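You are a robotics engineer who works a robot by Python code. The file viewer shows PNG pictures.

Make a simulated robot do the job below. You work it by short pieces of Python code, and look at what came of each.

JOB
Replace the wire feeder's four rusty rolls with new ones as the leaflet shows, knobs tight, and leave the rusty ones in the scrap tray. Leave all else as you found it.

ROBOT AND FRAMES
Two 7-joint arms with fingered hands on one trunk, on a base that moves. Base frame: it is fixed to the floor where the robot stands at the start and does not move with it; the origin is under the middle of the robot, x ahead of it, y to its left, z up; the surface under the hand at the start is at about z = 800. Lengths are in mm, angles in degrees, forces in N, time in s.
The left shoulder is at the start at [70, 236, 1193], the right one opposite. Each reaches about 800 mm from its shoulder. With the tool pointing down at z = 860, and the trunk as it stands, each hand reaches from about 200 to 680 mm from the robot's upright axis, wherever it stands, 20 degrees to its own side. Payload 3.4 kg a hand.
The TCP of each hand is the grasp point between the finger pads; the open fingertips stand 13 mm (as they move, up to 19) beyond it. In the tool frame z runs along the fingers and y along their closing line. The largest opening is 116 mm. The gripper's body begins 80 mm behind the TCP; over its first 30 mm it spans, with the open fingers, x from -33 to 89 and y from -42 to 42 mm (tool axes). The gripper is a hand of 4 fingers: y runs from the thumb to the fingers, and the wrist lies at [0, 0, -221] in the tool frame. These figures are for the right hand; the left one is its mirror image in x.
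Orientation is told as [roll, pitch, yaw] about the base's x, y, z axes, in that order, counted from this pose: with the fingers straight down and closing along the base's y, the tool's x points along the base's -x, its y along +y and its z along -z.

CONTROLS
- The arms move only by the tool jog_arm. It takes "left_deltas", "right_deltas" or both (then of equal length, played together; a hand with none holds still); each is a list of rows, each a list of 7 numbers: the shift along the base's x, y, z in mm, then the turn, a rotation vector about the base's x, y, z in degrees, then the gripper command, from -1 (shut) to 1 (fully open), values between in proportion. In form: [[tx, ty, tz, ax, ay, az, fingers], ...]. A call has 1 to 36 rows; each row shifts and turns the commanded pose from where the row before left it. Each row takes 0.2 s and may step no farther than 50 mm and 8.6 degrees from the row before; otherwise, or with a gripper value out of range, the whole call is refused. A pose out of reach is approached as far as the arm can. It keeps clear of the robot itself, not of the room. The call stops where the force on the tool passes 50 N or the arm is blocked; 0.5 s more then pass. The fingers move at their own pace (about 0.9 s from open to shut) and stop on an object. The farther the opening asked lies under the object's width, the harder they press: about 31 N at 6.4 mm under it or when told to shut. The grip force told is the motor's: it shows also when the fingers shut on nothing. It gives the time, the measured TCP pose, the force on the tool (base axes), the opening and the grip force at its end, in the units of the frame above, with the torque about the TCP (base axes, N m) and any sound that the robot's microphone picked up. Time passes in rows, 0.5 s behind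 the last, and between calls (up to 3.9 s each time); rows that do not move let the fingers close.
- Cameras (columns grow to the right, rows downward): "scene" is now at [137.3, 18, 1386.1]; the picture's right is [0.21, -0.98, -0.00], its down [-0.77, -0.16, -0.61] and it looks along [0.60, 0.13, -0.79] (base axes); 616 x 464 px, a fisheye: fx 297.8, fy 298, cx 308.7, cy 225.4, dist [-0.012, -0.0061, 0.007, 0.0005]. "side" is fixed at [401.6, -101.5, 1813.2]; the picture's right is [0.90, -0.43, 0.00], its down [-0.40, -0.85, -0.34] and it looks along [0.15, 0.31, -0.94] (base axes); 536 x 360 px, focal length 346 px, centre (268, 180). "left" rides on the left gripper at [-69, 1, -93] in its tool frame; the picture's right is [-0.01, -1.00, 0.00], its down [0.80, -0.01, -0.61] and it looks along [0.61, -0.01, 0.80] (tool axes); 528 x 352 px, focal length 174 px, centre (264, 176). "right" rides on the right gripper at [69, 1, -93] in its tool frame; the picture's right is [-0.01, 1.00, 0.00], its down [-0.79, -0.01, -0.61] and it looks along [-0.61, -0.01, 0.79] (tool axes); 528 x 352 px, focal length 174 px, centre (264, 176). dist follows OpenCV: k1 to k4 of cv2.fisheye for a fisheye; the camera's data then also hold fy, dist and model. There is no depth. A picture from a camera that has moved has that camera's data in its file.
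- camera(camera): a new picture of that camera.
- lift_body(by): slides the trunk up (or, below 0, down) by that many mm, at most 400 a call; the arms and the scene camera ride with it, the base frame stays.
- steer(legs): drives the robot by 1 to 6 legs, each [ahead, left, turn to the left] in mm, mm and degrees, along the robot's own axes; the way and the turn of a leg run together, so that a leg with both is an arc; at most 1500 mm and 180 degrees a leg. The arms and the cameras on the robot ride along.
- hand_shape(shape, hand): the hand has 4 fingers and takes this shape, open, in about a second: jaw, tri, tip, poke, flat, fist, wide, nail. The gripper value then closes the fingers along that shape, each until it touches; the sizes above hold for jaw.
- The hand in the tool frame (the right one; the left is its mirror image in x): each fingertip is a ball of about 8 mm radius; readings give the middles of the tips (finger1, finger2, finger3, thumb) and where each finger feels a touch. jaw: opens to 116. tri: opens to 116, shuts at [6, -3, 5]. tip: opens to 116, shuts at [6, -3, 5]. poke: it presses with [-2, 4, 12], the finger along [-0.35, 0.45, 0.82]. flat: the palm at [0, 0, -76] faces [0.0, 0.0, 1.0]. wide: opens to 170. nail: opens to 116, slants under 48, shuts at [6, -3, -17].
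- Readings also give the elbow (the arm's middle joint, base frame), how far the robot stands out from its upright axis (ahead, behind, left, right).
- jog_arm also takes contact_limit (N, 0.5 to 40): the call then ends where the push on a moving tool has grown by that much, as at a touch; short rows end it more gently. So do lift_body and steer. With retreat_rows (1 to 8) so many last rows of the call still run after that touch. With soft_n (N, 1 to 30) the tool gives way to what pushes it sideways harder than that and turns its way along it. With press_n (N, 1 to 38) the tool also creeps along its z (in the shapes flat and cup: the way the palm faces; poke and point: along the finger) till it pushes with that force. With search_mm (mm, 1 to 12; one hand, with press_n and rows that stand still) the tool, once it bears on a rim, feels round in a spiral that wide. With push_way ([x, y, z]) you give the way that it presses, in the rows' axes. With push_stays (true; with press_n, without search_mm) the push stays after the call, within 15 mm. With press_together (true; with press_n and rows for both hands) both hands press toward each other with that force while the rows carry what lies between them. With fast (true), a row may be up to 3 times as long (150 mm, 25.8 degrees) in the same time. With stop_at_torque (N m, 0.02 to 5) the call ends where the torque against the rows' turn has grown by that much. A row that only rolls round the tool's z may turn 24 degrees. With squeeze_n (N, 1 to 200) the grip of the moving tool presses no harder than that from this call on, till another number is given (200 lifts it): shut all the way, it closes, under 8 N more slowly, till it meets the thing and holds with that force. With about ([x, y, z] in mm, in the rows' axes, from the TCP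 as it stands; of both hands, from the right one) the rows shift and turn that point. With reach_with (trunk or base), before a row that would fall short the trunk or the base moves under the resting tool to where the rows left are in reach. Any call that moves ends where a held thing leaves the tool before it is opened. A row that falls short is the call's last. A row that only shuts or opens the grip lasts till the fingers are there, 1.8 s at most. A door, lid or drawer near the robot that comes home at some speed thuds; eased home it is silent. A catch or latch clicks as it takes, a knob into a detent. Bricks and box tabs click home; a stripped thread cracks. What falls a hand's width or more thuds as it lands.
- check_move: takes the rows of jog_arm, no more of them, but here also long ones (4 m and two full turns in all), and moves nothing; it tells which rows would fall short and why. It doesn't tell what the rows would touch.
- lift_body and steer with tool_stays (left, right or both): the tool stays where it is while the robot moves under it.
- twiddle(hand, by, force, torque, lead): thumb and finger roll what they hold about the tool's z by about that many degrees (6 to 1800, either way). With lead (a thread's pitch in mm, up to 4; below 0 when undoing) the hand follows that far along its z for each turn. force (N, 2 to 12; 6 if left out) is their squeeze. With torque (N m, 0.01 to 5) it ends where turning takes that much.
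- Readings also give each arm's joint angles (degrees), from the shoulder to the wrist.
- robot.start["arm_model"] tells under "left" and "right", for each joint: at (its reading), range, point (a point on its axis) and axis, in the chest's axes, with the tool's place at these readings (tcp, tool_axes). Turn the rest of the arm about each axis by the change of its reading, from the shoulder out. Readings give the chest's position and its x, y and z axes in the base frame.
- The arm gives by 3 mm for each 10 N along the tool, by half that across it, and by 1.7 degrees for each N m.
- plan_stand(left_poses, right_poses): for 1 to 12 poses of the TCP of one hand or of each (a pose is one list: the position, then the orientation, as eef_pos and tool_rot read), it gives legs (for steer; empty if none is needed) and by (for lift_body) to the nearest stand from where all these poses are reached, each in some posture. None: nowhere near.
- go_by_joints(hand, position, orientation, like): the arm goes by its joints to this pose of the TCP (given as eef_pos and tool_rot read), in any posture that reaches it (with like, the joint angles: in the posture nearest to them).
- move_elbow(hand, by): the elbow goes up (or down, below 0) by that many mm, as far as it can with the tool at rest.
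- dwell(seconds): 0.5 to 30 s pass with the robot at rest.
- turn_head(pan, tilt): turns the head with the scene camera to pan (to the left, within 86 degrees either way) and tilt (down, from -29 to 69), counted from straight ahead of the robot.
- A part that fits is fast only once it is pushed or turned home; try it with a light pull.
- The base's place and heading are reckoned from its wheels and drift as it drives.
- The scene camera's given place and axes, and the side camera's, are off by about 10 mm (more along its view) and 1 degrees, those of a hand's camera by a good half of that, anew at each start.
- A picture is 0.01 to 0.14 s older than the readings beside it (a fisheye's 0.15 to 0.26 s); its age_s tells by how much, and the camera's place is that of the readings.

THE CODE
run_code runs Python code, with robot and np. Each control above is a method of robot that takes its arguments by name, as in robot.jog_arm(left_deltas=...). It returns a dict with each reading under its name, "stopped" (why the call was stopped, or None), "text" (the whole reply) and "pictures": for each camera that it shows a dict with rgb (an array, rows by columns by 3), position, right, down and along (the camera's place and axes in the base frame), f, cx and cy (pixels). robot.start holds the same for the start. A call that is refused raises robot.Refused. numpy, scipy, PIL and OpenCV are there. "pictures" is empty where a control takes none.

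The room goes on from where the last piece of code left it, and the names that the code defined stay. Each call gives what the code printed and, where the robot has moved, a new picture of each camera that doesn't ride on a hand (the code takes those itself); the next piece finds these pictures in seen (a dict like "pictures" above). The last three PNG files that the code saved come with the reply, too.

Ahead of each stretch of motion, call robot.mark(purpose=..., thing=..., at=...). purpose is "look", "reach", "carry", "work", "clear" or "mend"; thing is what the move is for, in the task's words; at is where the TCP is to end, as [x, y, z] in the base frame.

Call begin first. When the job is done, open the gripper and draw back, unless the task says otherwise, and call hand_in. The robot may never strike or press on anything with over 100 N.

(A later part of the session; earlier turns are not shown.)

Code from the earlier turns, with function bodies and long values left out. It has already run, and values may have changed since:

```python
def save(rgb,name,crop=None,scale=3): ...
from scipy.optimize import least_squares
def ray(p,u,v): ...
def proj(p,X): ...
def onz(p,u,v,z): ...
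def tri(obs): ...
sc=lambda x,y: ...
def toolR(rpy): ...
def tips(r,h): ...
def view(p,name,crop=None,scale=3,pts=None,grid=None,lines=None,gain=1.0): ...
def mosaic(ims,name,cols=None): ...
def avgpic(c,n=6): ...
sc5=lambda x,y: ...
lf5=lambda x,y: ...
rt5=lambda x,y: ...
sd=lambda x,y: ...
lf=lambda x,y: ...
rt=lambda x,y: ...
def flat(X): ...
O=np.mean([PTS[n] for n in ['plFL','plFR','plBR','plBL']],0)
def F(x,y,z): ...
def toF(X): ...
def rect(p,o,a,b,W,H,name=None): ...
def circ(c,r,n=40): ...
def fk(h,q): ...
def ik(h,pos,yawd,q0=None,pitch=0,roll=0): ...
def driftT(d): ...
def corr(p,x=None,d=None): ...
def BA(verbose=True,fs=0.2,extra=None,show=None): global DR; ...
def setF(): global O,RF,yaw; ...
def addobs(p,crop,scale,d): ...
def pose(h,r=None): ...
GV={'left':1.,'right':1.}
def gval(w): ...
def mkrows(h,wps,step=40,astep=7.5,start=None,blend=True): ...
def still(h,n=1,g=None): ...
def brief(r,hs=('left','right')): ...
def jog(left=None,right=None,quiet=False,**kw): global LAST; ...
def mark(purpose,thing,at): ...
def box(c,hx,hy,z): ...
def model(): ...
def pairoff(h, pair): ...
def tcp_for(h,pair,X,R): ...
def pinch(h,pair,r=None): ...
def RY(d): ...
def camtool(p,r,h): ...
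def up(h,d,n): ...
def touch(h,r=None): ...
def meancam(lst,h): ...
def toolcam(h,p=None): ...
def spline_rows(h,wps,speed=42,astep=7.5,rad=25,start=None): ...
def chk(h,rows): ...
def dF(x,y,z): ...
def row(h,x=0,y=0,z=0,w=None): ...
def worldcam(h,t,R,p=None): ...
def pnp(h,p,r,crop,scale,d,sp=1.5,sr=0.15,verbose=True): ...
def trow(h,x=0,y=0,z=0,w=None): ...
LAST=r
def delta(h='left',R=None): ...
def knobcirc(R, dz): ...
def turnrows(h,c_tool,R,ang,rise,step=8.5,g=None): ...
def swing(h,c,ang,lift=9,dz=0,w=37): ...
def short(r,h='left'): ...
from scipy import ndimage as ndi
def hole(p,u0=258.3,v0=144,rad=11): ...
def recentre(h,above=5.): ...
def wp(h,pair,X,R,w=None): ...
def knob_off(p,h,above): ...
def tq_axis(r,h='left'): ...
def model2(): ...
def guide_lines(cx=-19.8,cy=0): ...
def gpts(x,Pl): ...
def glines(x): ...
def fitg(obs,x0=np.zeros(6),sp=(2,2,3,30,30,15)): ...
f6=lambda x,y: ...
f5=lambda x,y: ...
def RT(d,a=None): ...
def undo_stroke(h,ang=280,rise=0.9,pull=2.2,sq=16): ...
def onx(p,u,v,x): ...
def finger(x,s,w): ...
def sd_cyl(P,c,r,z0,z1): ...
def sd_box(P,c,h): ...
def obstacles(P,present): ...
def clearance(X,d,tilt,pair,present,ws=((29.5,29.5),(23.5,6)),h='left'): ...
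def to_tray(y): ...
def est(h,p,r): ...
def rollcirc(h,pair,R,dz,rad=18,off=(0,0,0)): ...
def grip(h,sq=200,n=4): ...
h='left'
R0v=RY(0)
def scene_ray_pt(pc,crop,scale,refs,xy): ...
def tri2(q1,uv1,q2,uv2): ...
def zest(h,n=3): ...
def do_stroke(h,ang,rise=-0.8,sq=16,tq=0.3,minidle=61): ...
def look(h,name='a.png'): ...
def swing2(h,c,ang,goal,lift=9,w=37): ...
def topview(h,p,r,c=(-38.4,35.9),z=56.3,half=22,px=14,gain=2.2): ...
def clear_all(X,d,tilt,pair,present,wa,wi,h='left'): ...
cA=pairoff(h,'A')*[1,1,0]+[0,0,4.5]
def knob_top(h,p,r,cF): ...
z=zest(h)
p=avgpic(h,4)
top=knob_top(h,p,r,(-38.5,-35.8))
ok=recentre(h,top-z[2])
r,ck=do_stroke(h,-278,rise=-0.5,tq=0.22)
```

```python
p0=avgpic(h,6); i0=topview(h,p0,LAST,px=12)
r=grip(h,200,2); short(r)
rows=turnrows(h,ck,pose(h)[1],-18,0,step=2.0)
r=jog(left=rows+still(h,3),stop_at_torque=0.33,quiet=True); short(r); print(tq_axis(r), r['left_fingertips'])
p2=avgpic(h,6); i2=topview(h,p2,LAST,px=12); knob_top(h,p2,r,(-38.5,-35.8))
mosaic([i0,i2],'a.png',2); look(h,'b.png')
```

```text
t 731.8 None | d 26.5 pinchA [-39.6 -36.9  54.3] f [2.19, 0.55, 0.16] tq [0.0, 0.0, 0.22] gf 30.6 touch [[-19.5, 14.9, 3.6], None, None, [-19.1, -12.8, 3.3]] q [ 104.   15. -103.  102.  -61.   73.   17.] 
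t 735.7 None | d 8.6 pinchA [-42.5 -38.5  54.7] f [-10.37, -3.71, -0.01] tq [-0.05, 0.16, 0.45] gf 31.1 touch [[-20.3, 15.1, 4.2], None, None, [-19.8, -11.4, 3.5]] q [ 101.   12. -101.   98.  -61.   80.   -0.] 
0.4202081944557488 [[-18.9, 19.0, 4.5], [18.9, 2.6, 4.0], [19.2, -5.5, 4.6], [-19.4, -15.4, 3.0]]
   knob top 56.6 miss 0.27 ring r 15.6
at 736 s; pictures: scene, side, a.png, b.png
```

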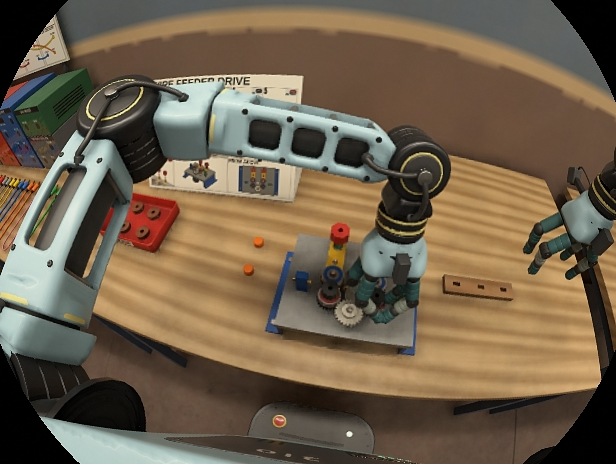

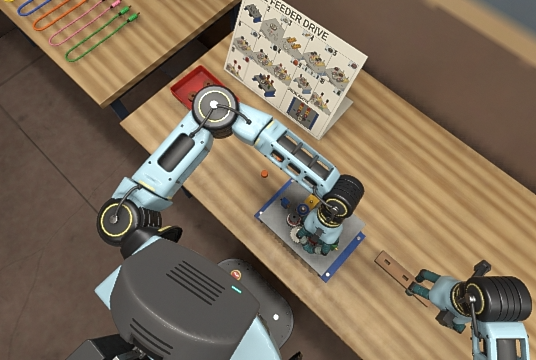

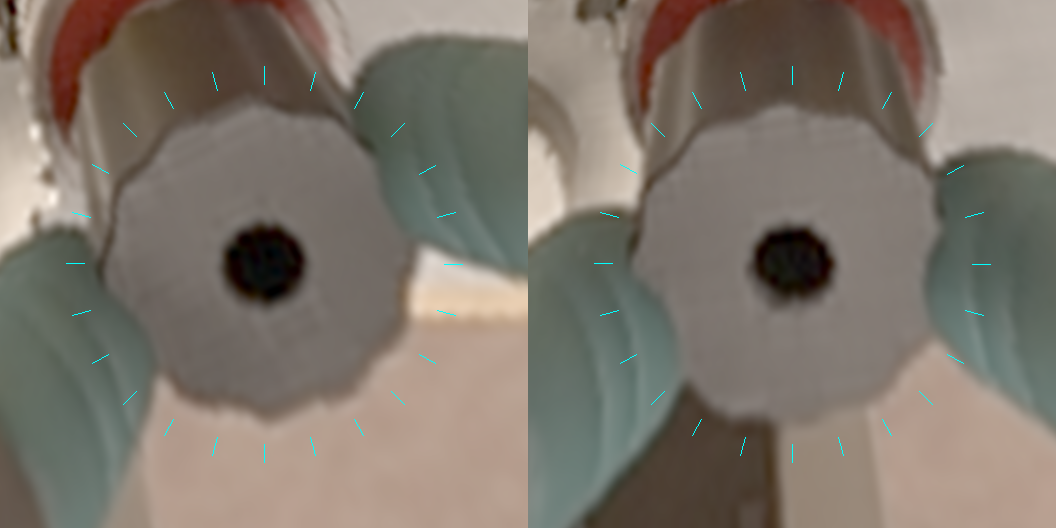

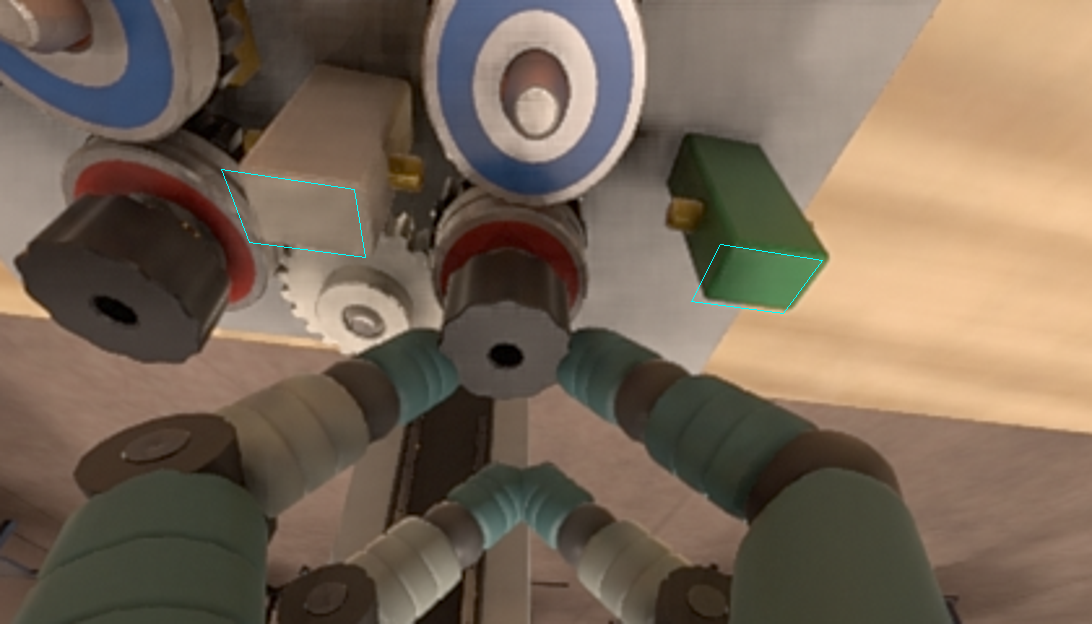

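```python
mark('clear','black knob',pose(h)[0]+[0,0,35])
r=jog(left=[row(h,w=36)],squeeze_n=16,quiet=True); short(r)
r=jog(left=up(h,12,2),quiet=True); short(r)
if r['stopped']: 
    r=jog(left=up(h,12,2),quiet=True); short(r)
assert r['stopped'] is None and not r.get('left_touch')
pa=pinch(h,'A'); tgC=F(29.3,205.8,-60.3)
wps=[wp(h,'A',pa*[1,1,0]+[0,0,O[2]+98],RT(8,16),36),wp(h,'B',F(0,190,92),R0v,34),wp(h,'B',tgC+[0,0,70],R0v,34),wp(h,'B',tgC+[0,0,30],R0v,34)]
rows=spline_rows(h,wps,rad=20); GV[h]=gval(34)
assert chk(h,rows)
mark('reach','orange cap',tcp_for(h,'B',tgC,R0v))
r=jog(left=rows+up(h,-6,2),quiet=True); short(r)
p=avgpic('left',4); t,R=est(h,p,r); wc=worldcam(h,t,R,p)
view(wc,'a.png',crop=(190,60,330,220),scale=6,lines=[circ(F(29.3,205.8,-57.5),11)],grid=20)
pc=avgpic('scene',4); view(pc,'b.png',crop=(270,215,430,355),scale=6)
```

```text
t 738.1 None | d 9.7 pinchA [-44.5 -38.3  52.3] f [-0.13, 0.25, 0.83] tq [0.03, 0.0, -0.02] gf 0.0 touch None q [ 101.   12. -101.   99.  -61.   79.    1.] 
t 739.1 None | d 8.2 pinchA [-38.6 -39.3  67.4] f [-0.8, -0.5, 0.0] tq [-0.03, 0.0, 0.03] gf 0.1 touch None q [ 102.   13. -100.   98.  -60.   81.   -1.] 
11 rows: every row is in reach
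t 742.2 None | d 0.0 pinchA [ 65.6 207.3 -36.6] f [-0.5, 0.1, -0.7] tq [0.01, 0.03, 0.02] gf 0.1 touch None q [  97.   53. -113.  112.  -92.   72.  -31.]
at 742 s; pictures: scene, side, a.png, b.png
```

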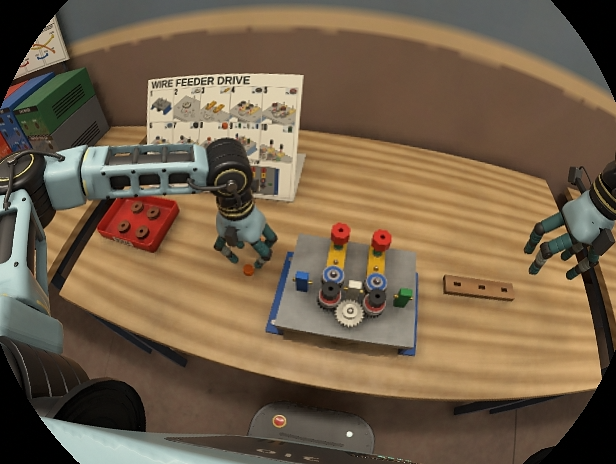

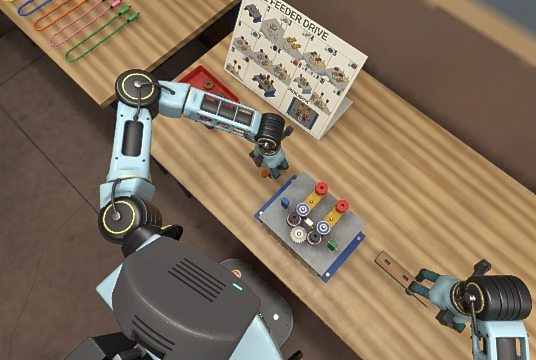

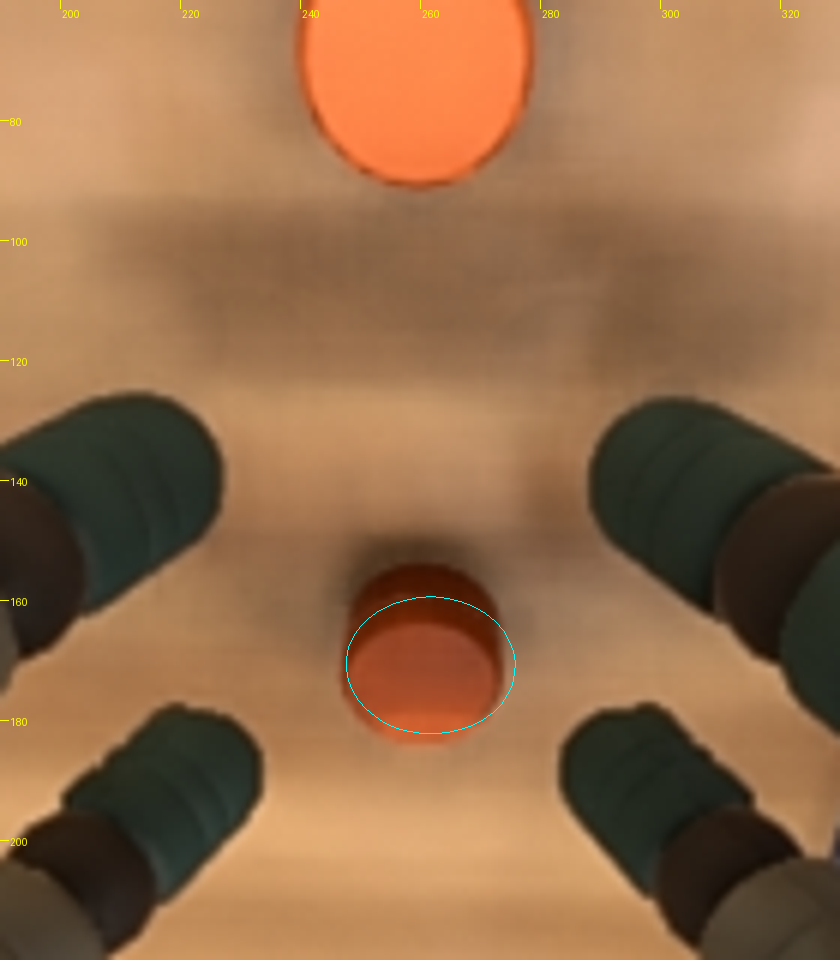

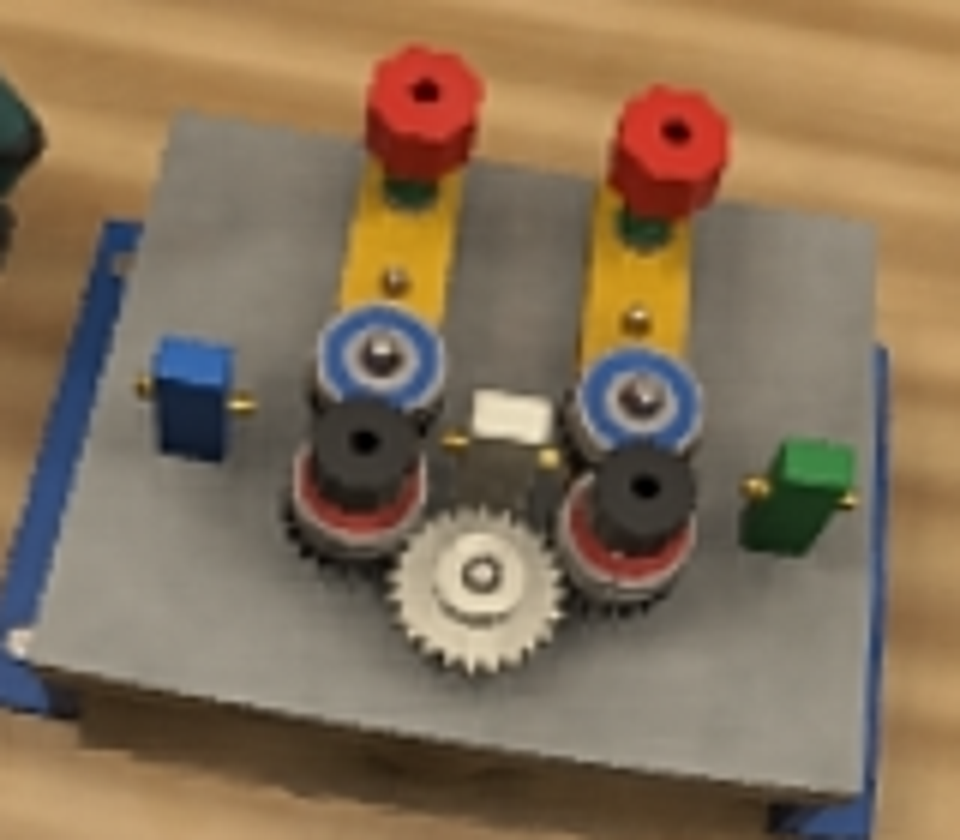

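```python
pb=t+R@pairoff(h,'B'); print(toF(pb))
e=toF(onz(wc,260.6,153.7,O[2]-70.3)); print('far foot',e)
for z in(-56,-57.5,-59,-60.5):
    a=toF(onz(wc,260.5,163.7,O[2]+z)); b=toF(onz(wc,260,184,O[2]+z)); l=toF(onz(wc,190+342/6,172,O[2]+z)); rr=toF(onz(wc,190+504/6,172,O[2]+z)); print(z,'far',a[0].round(1),'near',b[0].round(1),'mid',((a[0]+b[0])/2).round(1),'y',((l[1]+rr[1])/2).round(1),'w',(l[1]-rr[1]).round(1))
view(wc,'a.png',crop=(190,20,330,200),scale=5,grid=20)
```

```text
[ 27.6 207.  -37.5]
far foot [ 37.7 206.9 -70.3]
-56 far 37.6 near 17.8 mid 27.7 y 206.8 w 20.8
-57.5 far 36.6 near 16.5 mid 26.5 y 206.8 w 21.1
-59 far 35.6 near 15.2 mid 25.4 y 206.9 w 21.4
-60.5 far 34.6 near 13.9 mid 24.2 y 206.9 w 21.7
at 742 s; pictures: a.png
```

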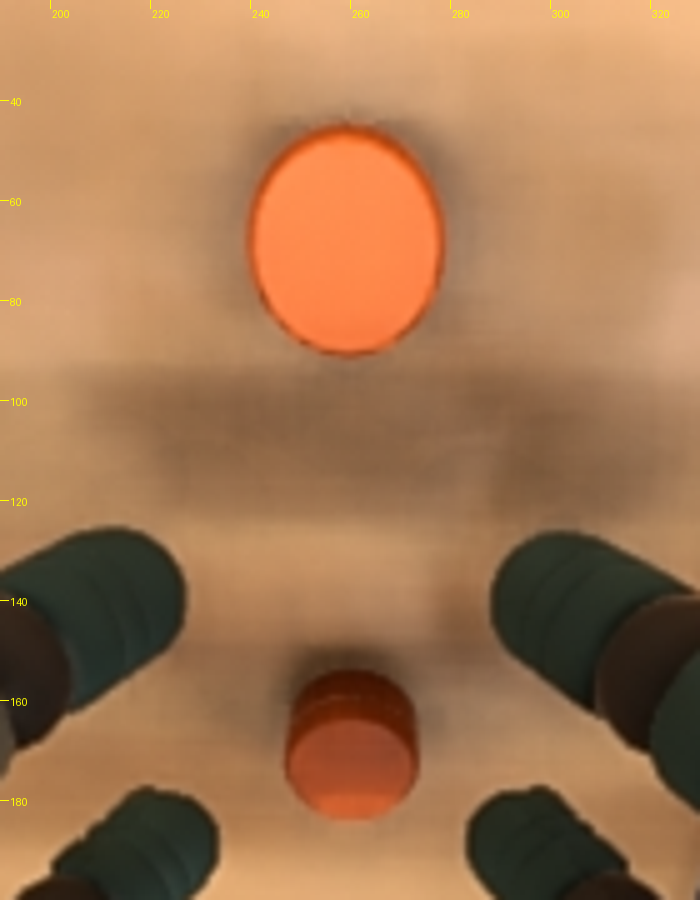

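```python
d=F(27.3,206.8,-60.7)-pb; GV[h]=gval(30)
r=jog(left=[[float(d[0]),float(d[1]),-8.,0,0,0,GV[h]]]+up(h,d[2]+8,4),contact_limit=3,quiet=True); short(r)
r=grip(h,18); short(r); print(r['left_fingertips'])
p0=avgpic('left',4); t,R=est(h,p0,r); print(toF(t+R@pairoff(h,'B')))
im0=view(p0,None,crop=(225,155,295,225),scale=7,grid=10,gain=1.3); im0.save('a.png')
```

```text
t 743.8 None | d 0.0 pinchA [ 66.2 206.9 -59.7] f [-0.5, 0.0, 0.5] tq [0.01, 0.0, 0.03] gf 0.0 touch None q [  95.   52. -114.  110.  -95.   70.  -31.] 
t 746.0 None | d 0.0 pinchA [ 65.7 206.1 -58.9] f [0.17, -0.01, 0.02] tq [0.0, 0.01, -0.01] gf 18.4 touch [None, [20.1, 9.8, 4.3], [19.9, -10.5, 3.9], None] q [  95.   52. -114.  110.  -95.   70.  -31.] 
[[-19.1, 5.4, 3.9], [18.4, 15.1, 4.2], [18.7, -16.1, 4.0], [-18.0, -4.6, 3.1]]
[ 27.2 205.8 -59.6]
at 747 s; pictures: scene, side, a.png
```

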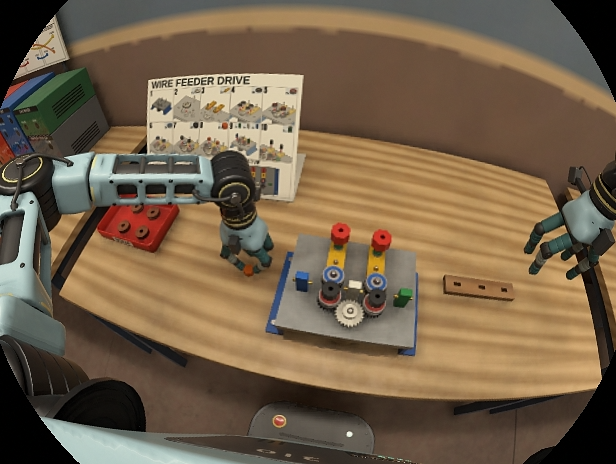

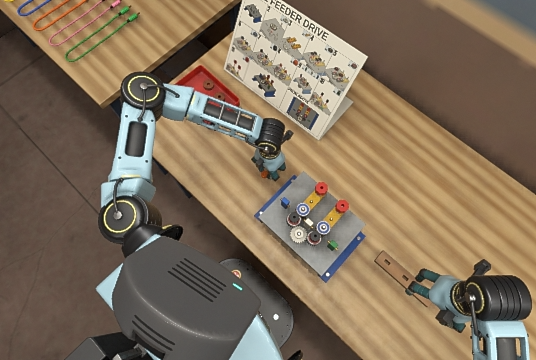

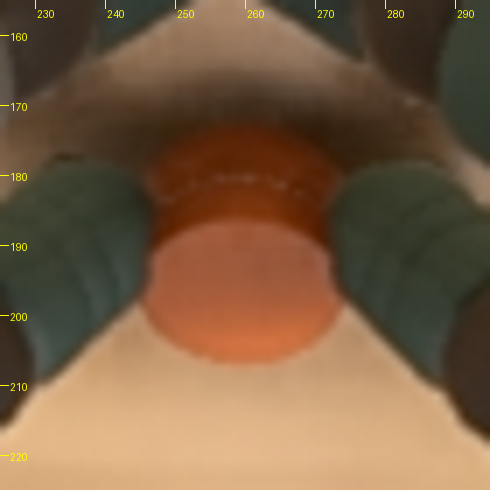

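```python
mark('carry','orange cap',tcp_for(h,'B',F(-1.5,-35.8,45),R0v))
r=jog(left=up(h,14,2),quiet=True); short(r)
assert r['stopped'] is None and r['left_touch'][1] and r['left_touch'][2]
wps=[wp(h,'B',F(22,200,92),R0v),wp(h,'B',F(0,-35.8,92),R0v),wp(h,'B',F(0,-35.8,64),R0v)]
rows=spline_rows(h,wps,rad=22,speed=36)
assert chk(h,rows)
r=jog(left=rows+up(h,-6,3),quiet=True); short(r)
p=avgpic('left',5); t,R=est(h,p,r); wc=worldcam(h,t,R,p)
view(wc,'a.png',crop=(10,0,410,240),scale=3,lines=model2(),grid=20,gain=1.2)
pc=avgpic('scene',5); view(corr(pc),'b.png',crop=(315,230,415,325),scale=10,gain=1.2)
mosaic([im0,view(p,None,crop=(225,155,295,225),scale=7,grid=10,gain=1.3)],'c.png',2)
```

```text
t 747.9 None | d 0.0 pinchA [ 66.3 204.9 -44.6] f [0.2, 0.2, 0.3] tq [0.0, 0.0, 0.02] gf 17.6 touch [None, [20.1, 9.4, 3.8], [20.4, -11.8, 4.8], None] q [  96.   52. -113.  111.  -94.   71.  -31.] 
13 rows: every row is in reach
t 751.6 None | d 0.1 pinchA [ 37.4 -35.4  61.3] f [-1.0, -0.2, 0.3] tq [0.02, 0.03, 0.05] gf 18.0 touch [None, [19.8, 9.7, 3.8], [19.0, -10.6, 4.0], None] q [ 105.   11. -102.   96.  -76.   79.   -7.]
at 754 s; pictures: scene, side, a.png, b.png, c.png
```

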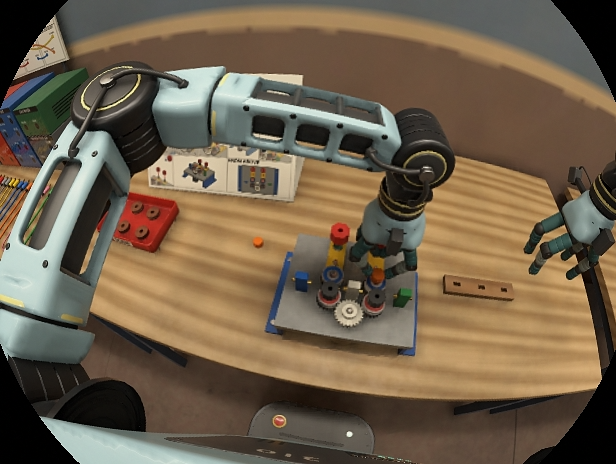

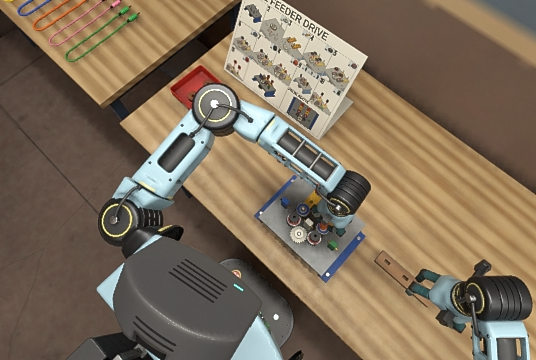

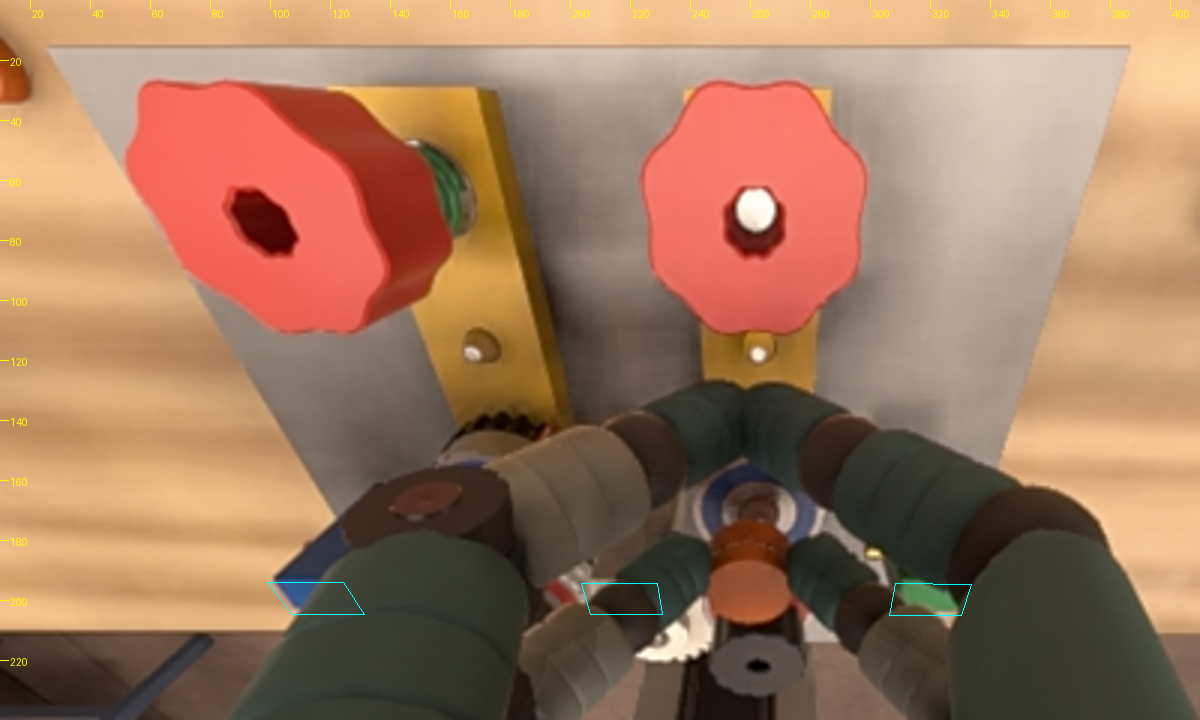

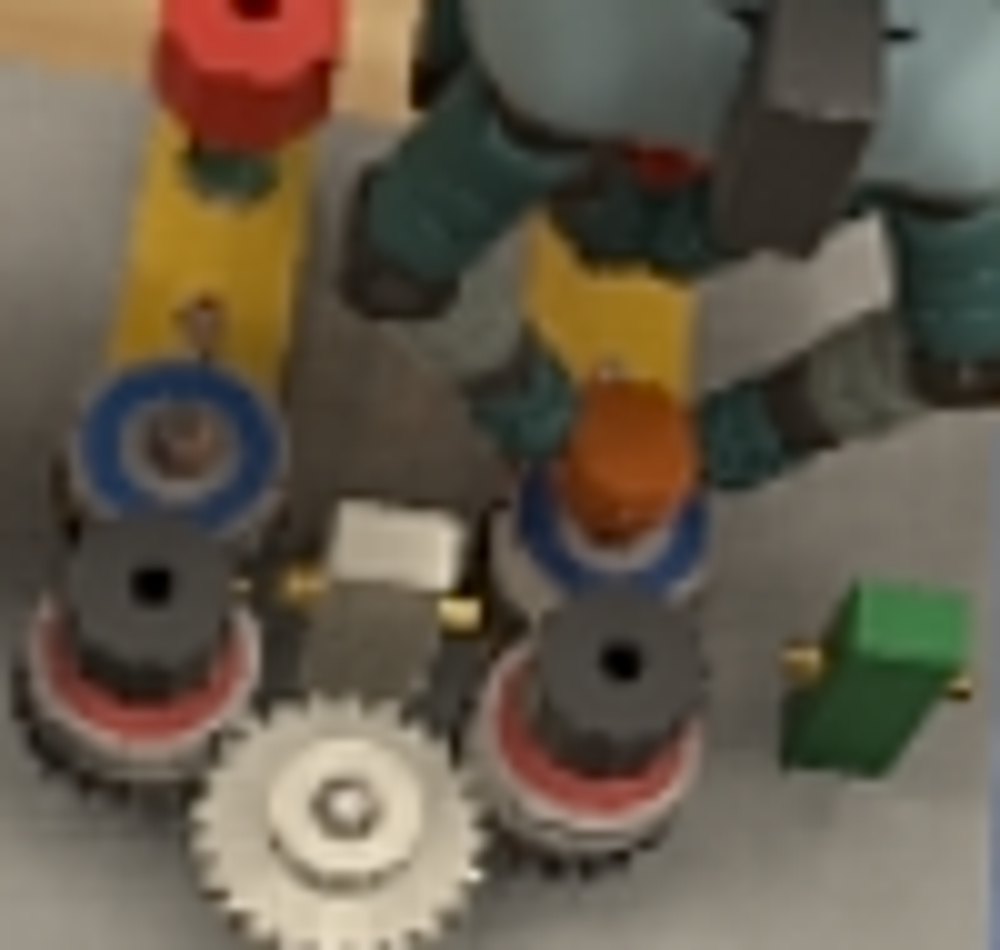

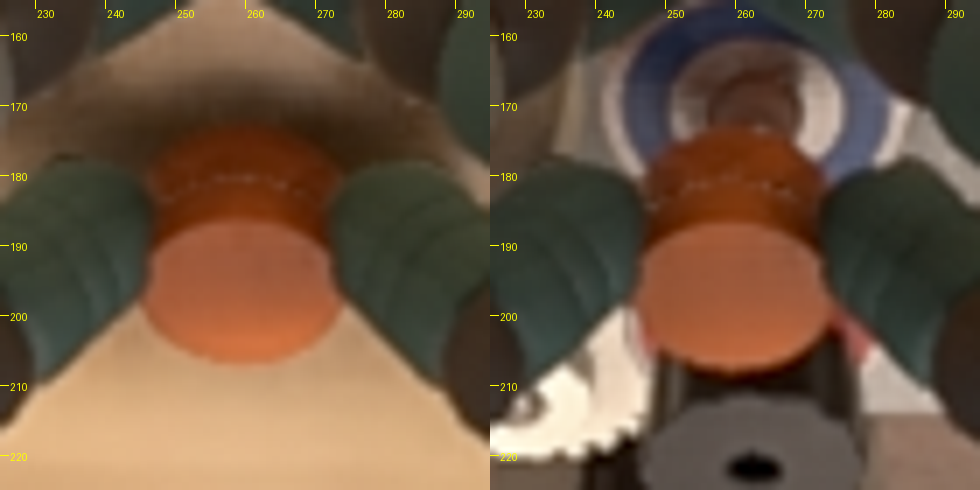

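```python
t,R=pnp(h,p,r,(10,0),3,{'pinL':(473,353),'pinR':(758,354),'rdL':(262,221),'rdR':(755,221),'plBL':(47,45),'plBR':(1132,45),(-38.5,-35.8,56.3):(758,665),(-1.5,-35.8,34.3):(759,511)})
wc=worldcam(h,t,R,p); pb=t+R@pairoff(h,'B'); print(toF(pb))
refsC={(-38.4,35.9,56.3):(153,583),(-38.5,-35.8,56.3):(622,662),(-1.5,35.8,34.3):(180,447),'gear':(347,806)}
q,uv=scene_ray_pt(pc,(315,230),10,refsC,(634,440))
X=tri2(q,uv,wc,(259.8,197.6)); print(toF(X)); print(R.T@(X-t))
for dz in (2,3,4): print(dz,toF(onz(wc,259.8,197.6,pb[2]+dz)))
view(wc,'a.png',crop=(225,150,295,225),scale=11,lines=[circ(X,10.2),circ(X-[0,0,13],10.6),circ(F(-1.5,-35.8,41.5),5),circ(F(-1.5,-35.8,34.3),15.3)],gain=1.4)
view(q,'b.png',crop=(360,260,400,300),scale=20,gain=1.3)
```

```text
read [ 18.4 -35.6  64.2] cam [ 20.1 -33.9  63.4] pnp [ 18.  -33.9  63.7] rot [0.13, -0.22, 20.59] res [-0.1, -0.4, 0.3, -0.4, 0.0, -0.0, 0.0, 0.3, -0.1, 0.4, -0.0, -0.2, -0.0, 0.1, -0.2, 0.1]
[ -1.2 -33.9  58.7]
scene offsets [[-0.29, 0.09], [-0.37, -0.22], [-0.17, -0.24], [-0.09, -0.39]]
tri res [0.1 0. ] [-0.3 -0. ]
[ -3.7 -33.8  63.1]
[21.7  0.1  0.6]
2 [ -6.1 -33.9  60.7]
3 [ -5.1 -34.   61.7]
4 [ -4.2 -34.   62.7]
at 754 s; pictures: a.png, b.png
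```

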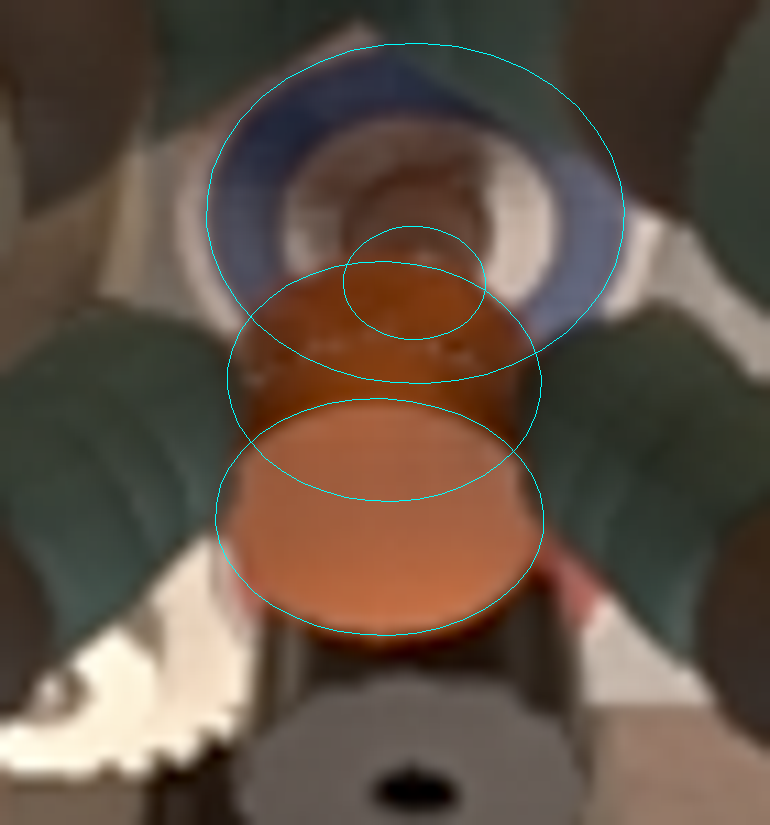

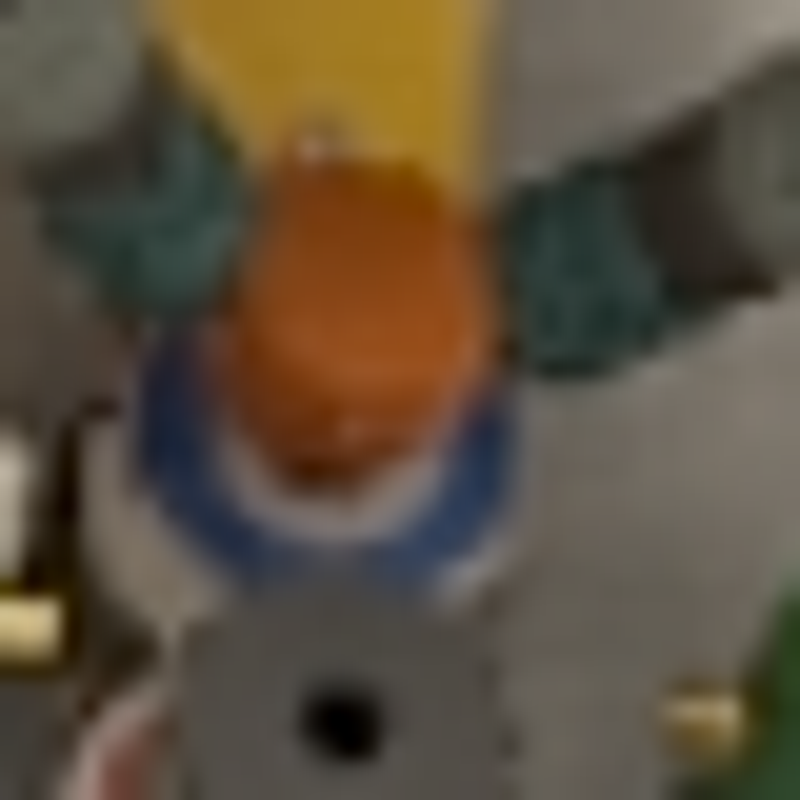

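```python
ctool=R.T@(X-t)
d=F(-1.5,-35.8,57)-X
r=jog(left=[[float(d[0]),float(d[1]),float(d[2]/2),0,0,0,GV[h]],[0,0,float(d[2]/2),0,0,0,GV[h]]],contact_limit=3,quiet=True); short(r)
p=avgpic('left',5); t,R=est(h,p,r); wc=worldcam(h,t,R,p)
view(wc,'a.png',crop=(10,0,410,240),scale=3,grid=20,gain=1.2)
```

```text
t 756.7 None | d 0.1 pinchA [ 39.8 -36.1  56.2] f [0.0, 0.2, -0.9] tq [0.0, 0.0, 0.0] gf 17.4 touch [None, [20.4, 9.9, 4.2], [19.0, -11.2, 3.3], None] q [ 104.   10. -103.   95.  -77.   79.   -8.]
at 758 s; pictures: scene, side, a.png
```

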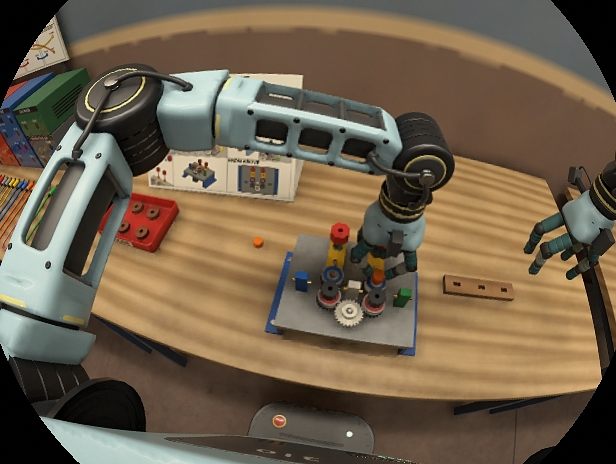

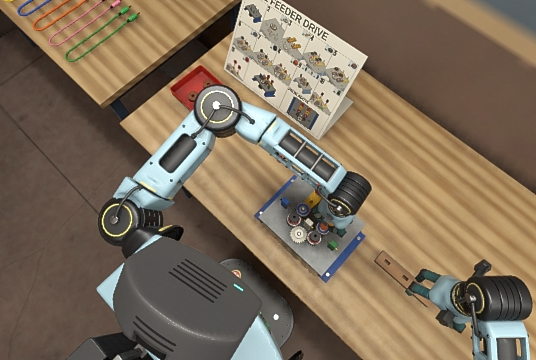

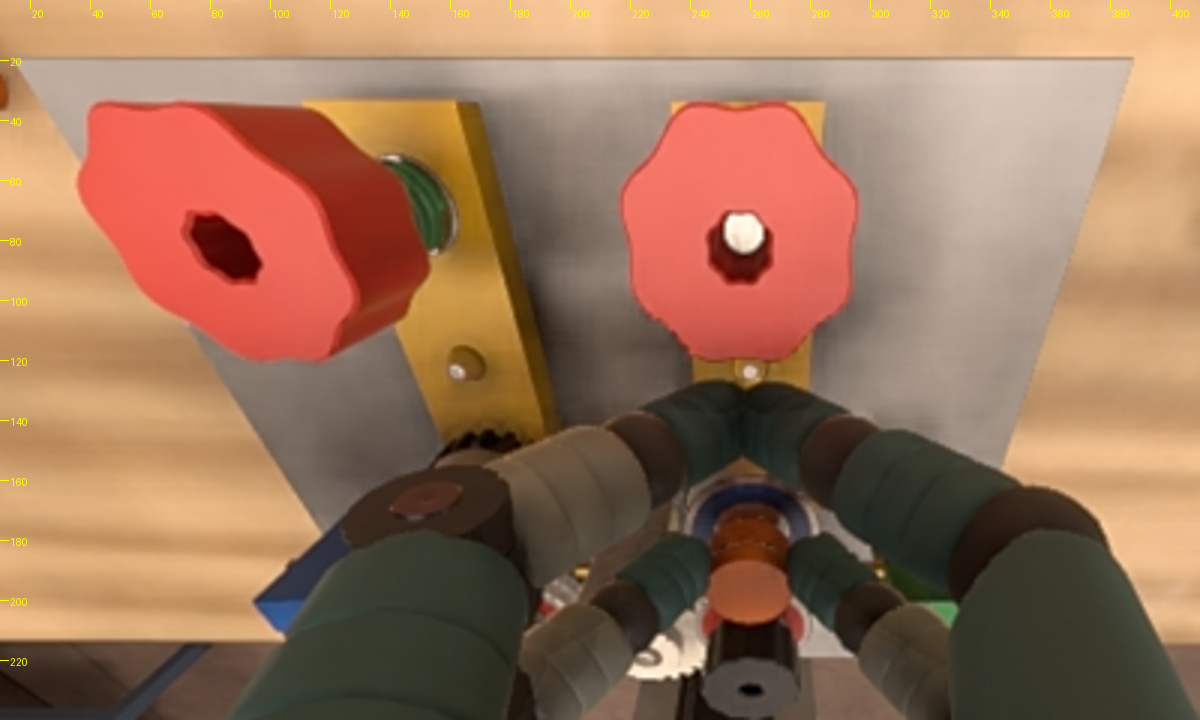

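```python
t,R=pnp(h,p,r,(10,0),3,{'pinL':(457,372),'pinR':(750,372),'rdL':(223,247),'rdR':(741,247),'plBL':(14,57),'plBR':(1134,58),(-38.5,-35.8,56.3):(751,690),'gear':(648,657)})
print(toF(t+R@ctool))
```

```text
read [ 20.8 -36.4  59.1] cam [ 21.2 -35.9  56.8] pnp [ 20.4 -35.8  57.4] rot [0.13, -0.29, 20.6] res [-0.1, -0.5, 0.3, -0.2, 0.1, -0.0, -0.1, 0.4, -0.1, 0.5, 0.2, -0.3, -0.1, 0.1, -1.0, -0.3]
[ -1.3 -35.8  56.7]
at 758 s; pictures: none, as the robot has not moved
```

```python
r=jog(left=up(h,-11,8),contact_limit=4,quiet=True); short(r)
p=avgpic('left',5); t,R=est(h,p,r); print(toF(t+R@ctool))
view(p,'a.png',crop=(10,0,410,240),scale=3,grid=20,gain=1.2)
view(p,'b.png',crop=(225,150,295,235),scale=9,grid=10,gain=1.4)
```

```text
t 762.0 stopped in row 8 (left hand): the force on the tool changed by as much as was asked; the commanded pose now lies on the row's line, as far along as the tool got | d 0.1 pinchA [ 40.8 -36.4  46.3] f [-2.3, -0.4, 0.0] tq [0.01, 0.01, -0.02] gf 18.1 touch [None, [19.8, 10.0, 4.6], [19.5, -10.6, 3.2], None] q [ 104.   10. -104.   95.  -78.   78.   -8.] snap
[ -0.2 -36.3  48.4]
at 763 s; pictures: scene, side, a.png, b.png
```

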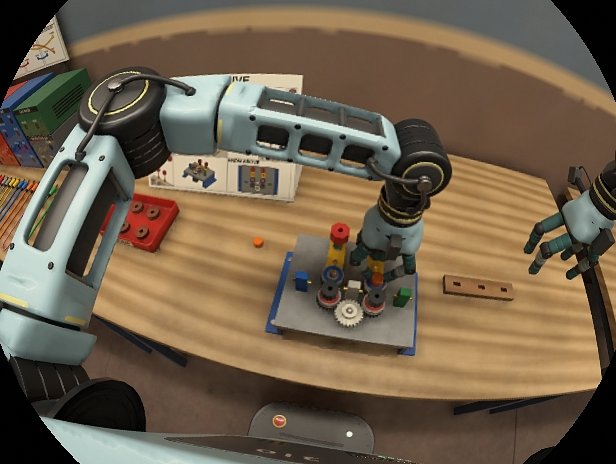

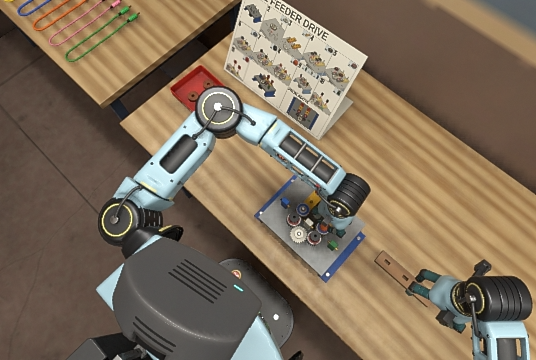

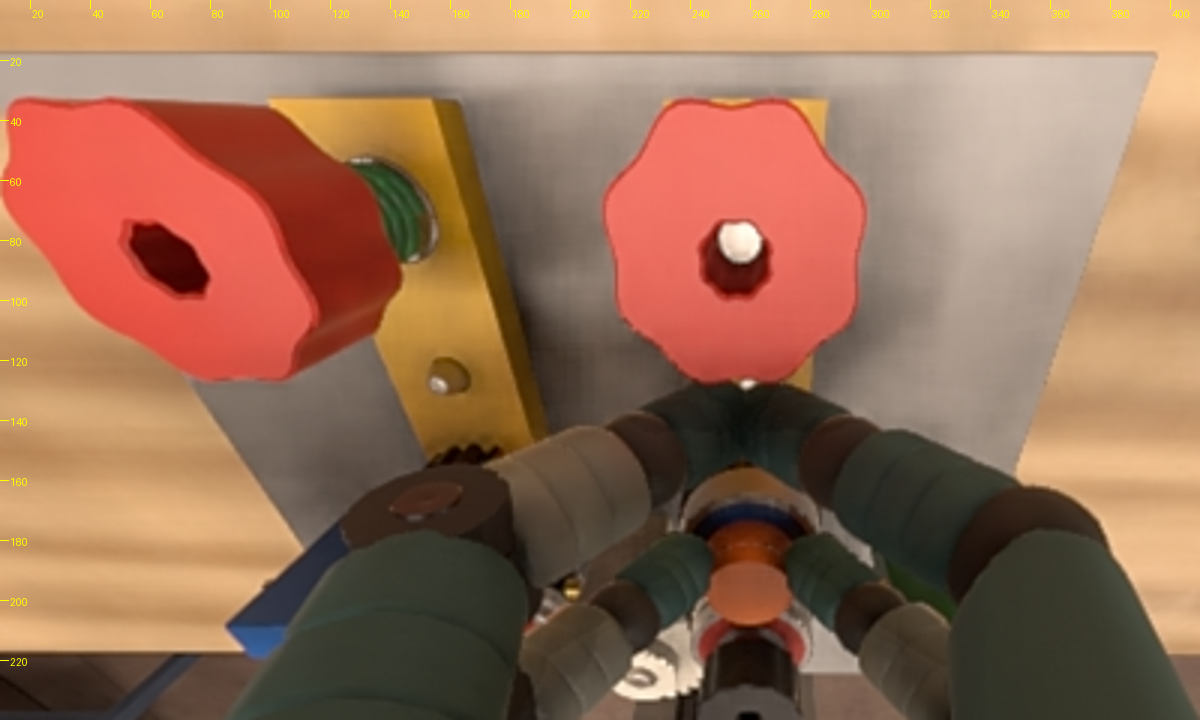

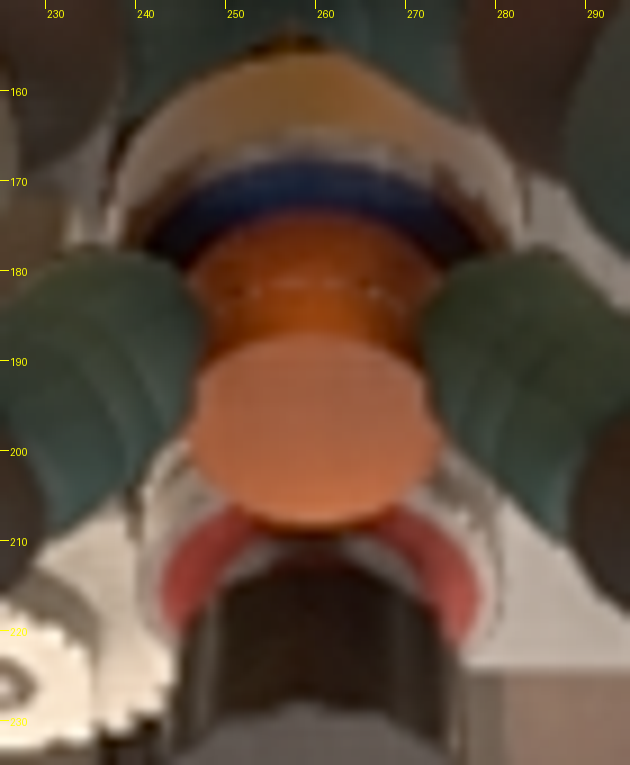

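```python
mark('work','orange cap',pose(h)[0])
r=jog(left=up(h,2.4,3)+still(h,3),contact_limit=4.5,quiet=True); short(r)
p=avgpic('left',5); t,R=est(h,p,r); print(toF(t+R@ctool))
view(p,'b.png',crop=(225,150,295,235),scale=9,grid=10,gain=1.4)
```

```text
t 764.7 None | d 0.1 pinchA [ 40.5 -36.2  46.9] f [-0.53, -2.07, -3.47] tq [0.06, -0.08, 0.04] gf 17.9 touch [None, [20.6, 8.9, 4.4], [19.6, -10.7, 3.6], None] q [ 104.   10. -104.   96.  -78.   78.   -7.] 
[  0.1 -36.5  48.5]
at 766 s; pictures: scene, side, b.png
```

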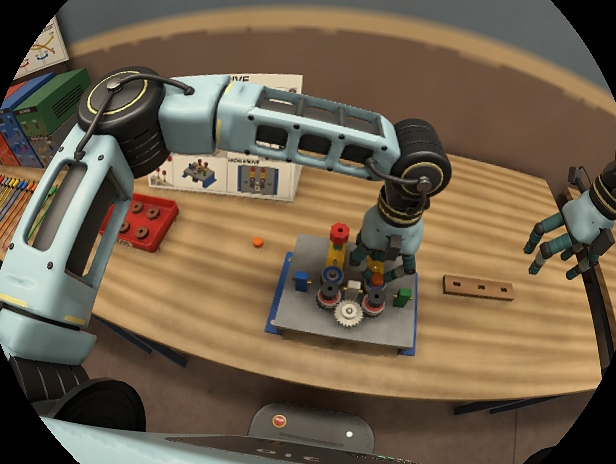

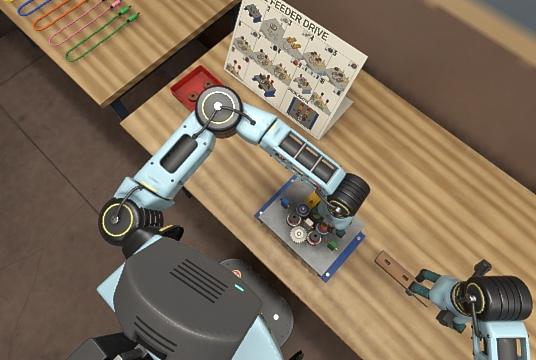

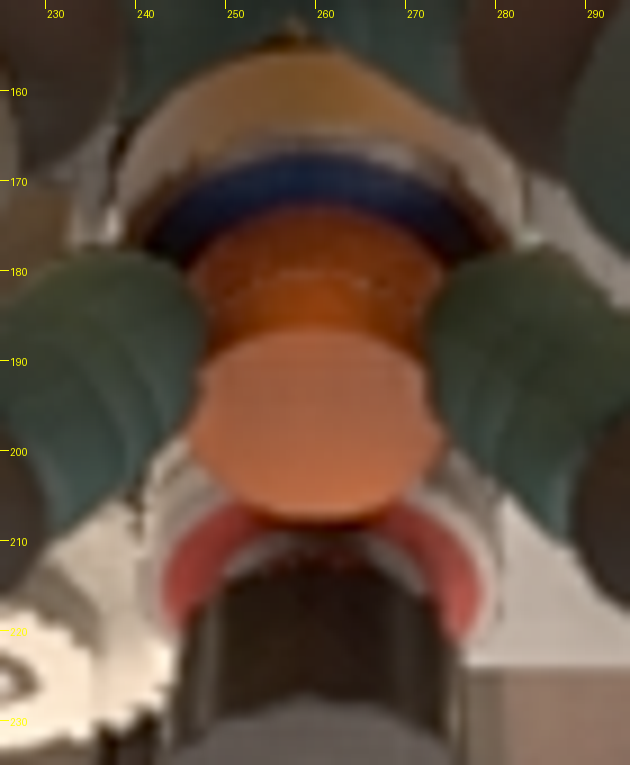

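```python
mark('clear','orange cap',pose(h)[0]+[0,0,45])
r=jog(left=[row(h,w=30)],quiet=True); short(r)
r=jog(left=up(h,12,2),quiet=True); short(r)
if r['stopped']: 
    r=jog(left=up(h,12,2),quiet=True); short(r)
assert r['stopped'] is None and not r.get('left_touch')
pb=pinch(h,'B'); tgC=F(97.5,205.5,-60.3)
wps=[wp(h,'B',pb*[1,1,0]+[0,0,O[2]+95],R0v,30),wp(h,'B',F(20,120,95),R0v,34),wp(h,'B',tgC+[0,0,85],R0v,34),wp(h,'B',tgC+[0,0,30],R0v,34)]
rows=spline_rows(h,wps,rad=22); GV[h]=gval(34)
assert chk(h,rows)
mark('reach','orange cap',tcp_for(h,'B',tgC,R0v))
r=jog(left=rows+up(h,-6,2),quiet=True); short(r)
p=avgpic('left',4); t,R=est(h,p,r); wc=worldcam(h,t,R,p)
view(wc,'a.png',crop=(220,130,300,210),scale=10,lines=[circ(F(97.5,205.5,-57),10.2)],grid=10)
pc=avgpic('scene',4); view(pc,'b.png',crop=(270,215,430,355),scale=6)
```

```text
t 767.9 None | d 0.1 pinchA [ 39.2 -37.7  45.4] f [0.05, -0.11, -0.78] tq [0.0, 0.0, 0.02] gf 0.1 touch None q [ 104.   10. -104.   95.  -78.   78.   -7.] 
t 768.8 None | d 0.1 pinchA [ 38.4 -37.3  59. ] f [-0.4, -0.5, 0.9] tq [-0.02, -0.01, 0.02] gf 0.1 touch None q [ 105.   11. -102.   95.  -77.   79.   -8.] 
11 rows: every row is in reach
t 771.9 None | d -0.4 pinchA [136.6 204.6 -36.6] f [0.9, -0.3, 0.0] tq [0.01, -0.01, -0.02] gf 0.0 touch None q [  95.   43. -111.   92.  -87.   72.  -42.]
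at 772 s; pictures: scene, side, a.png, b.png
```

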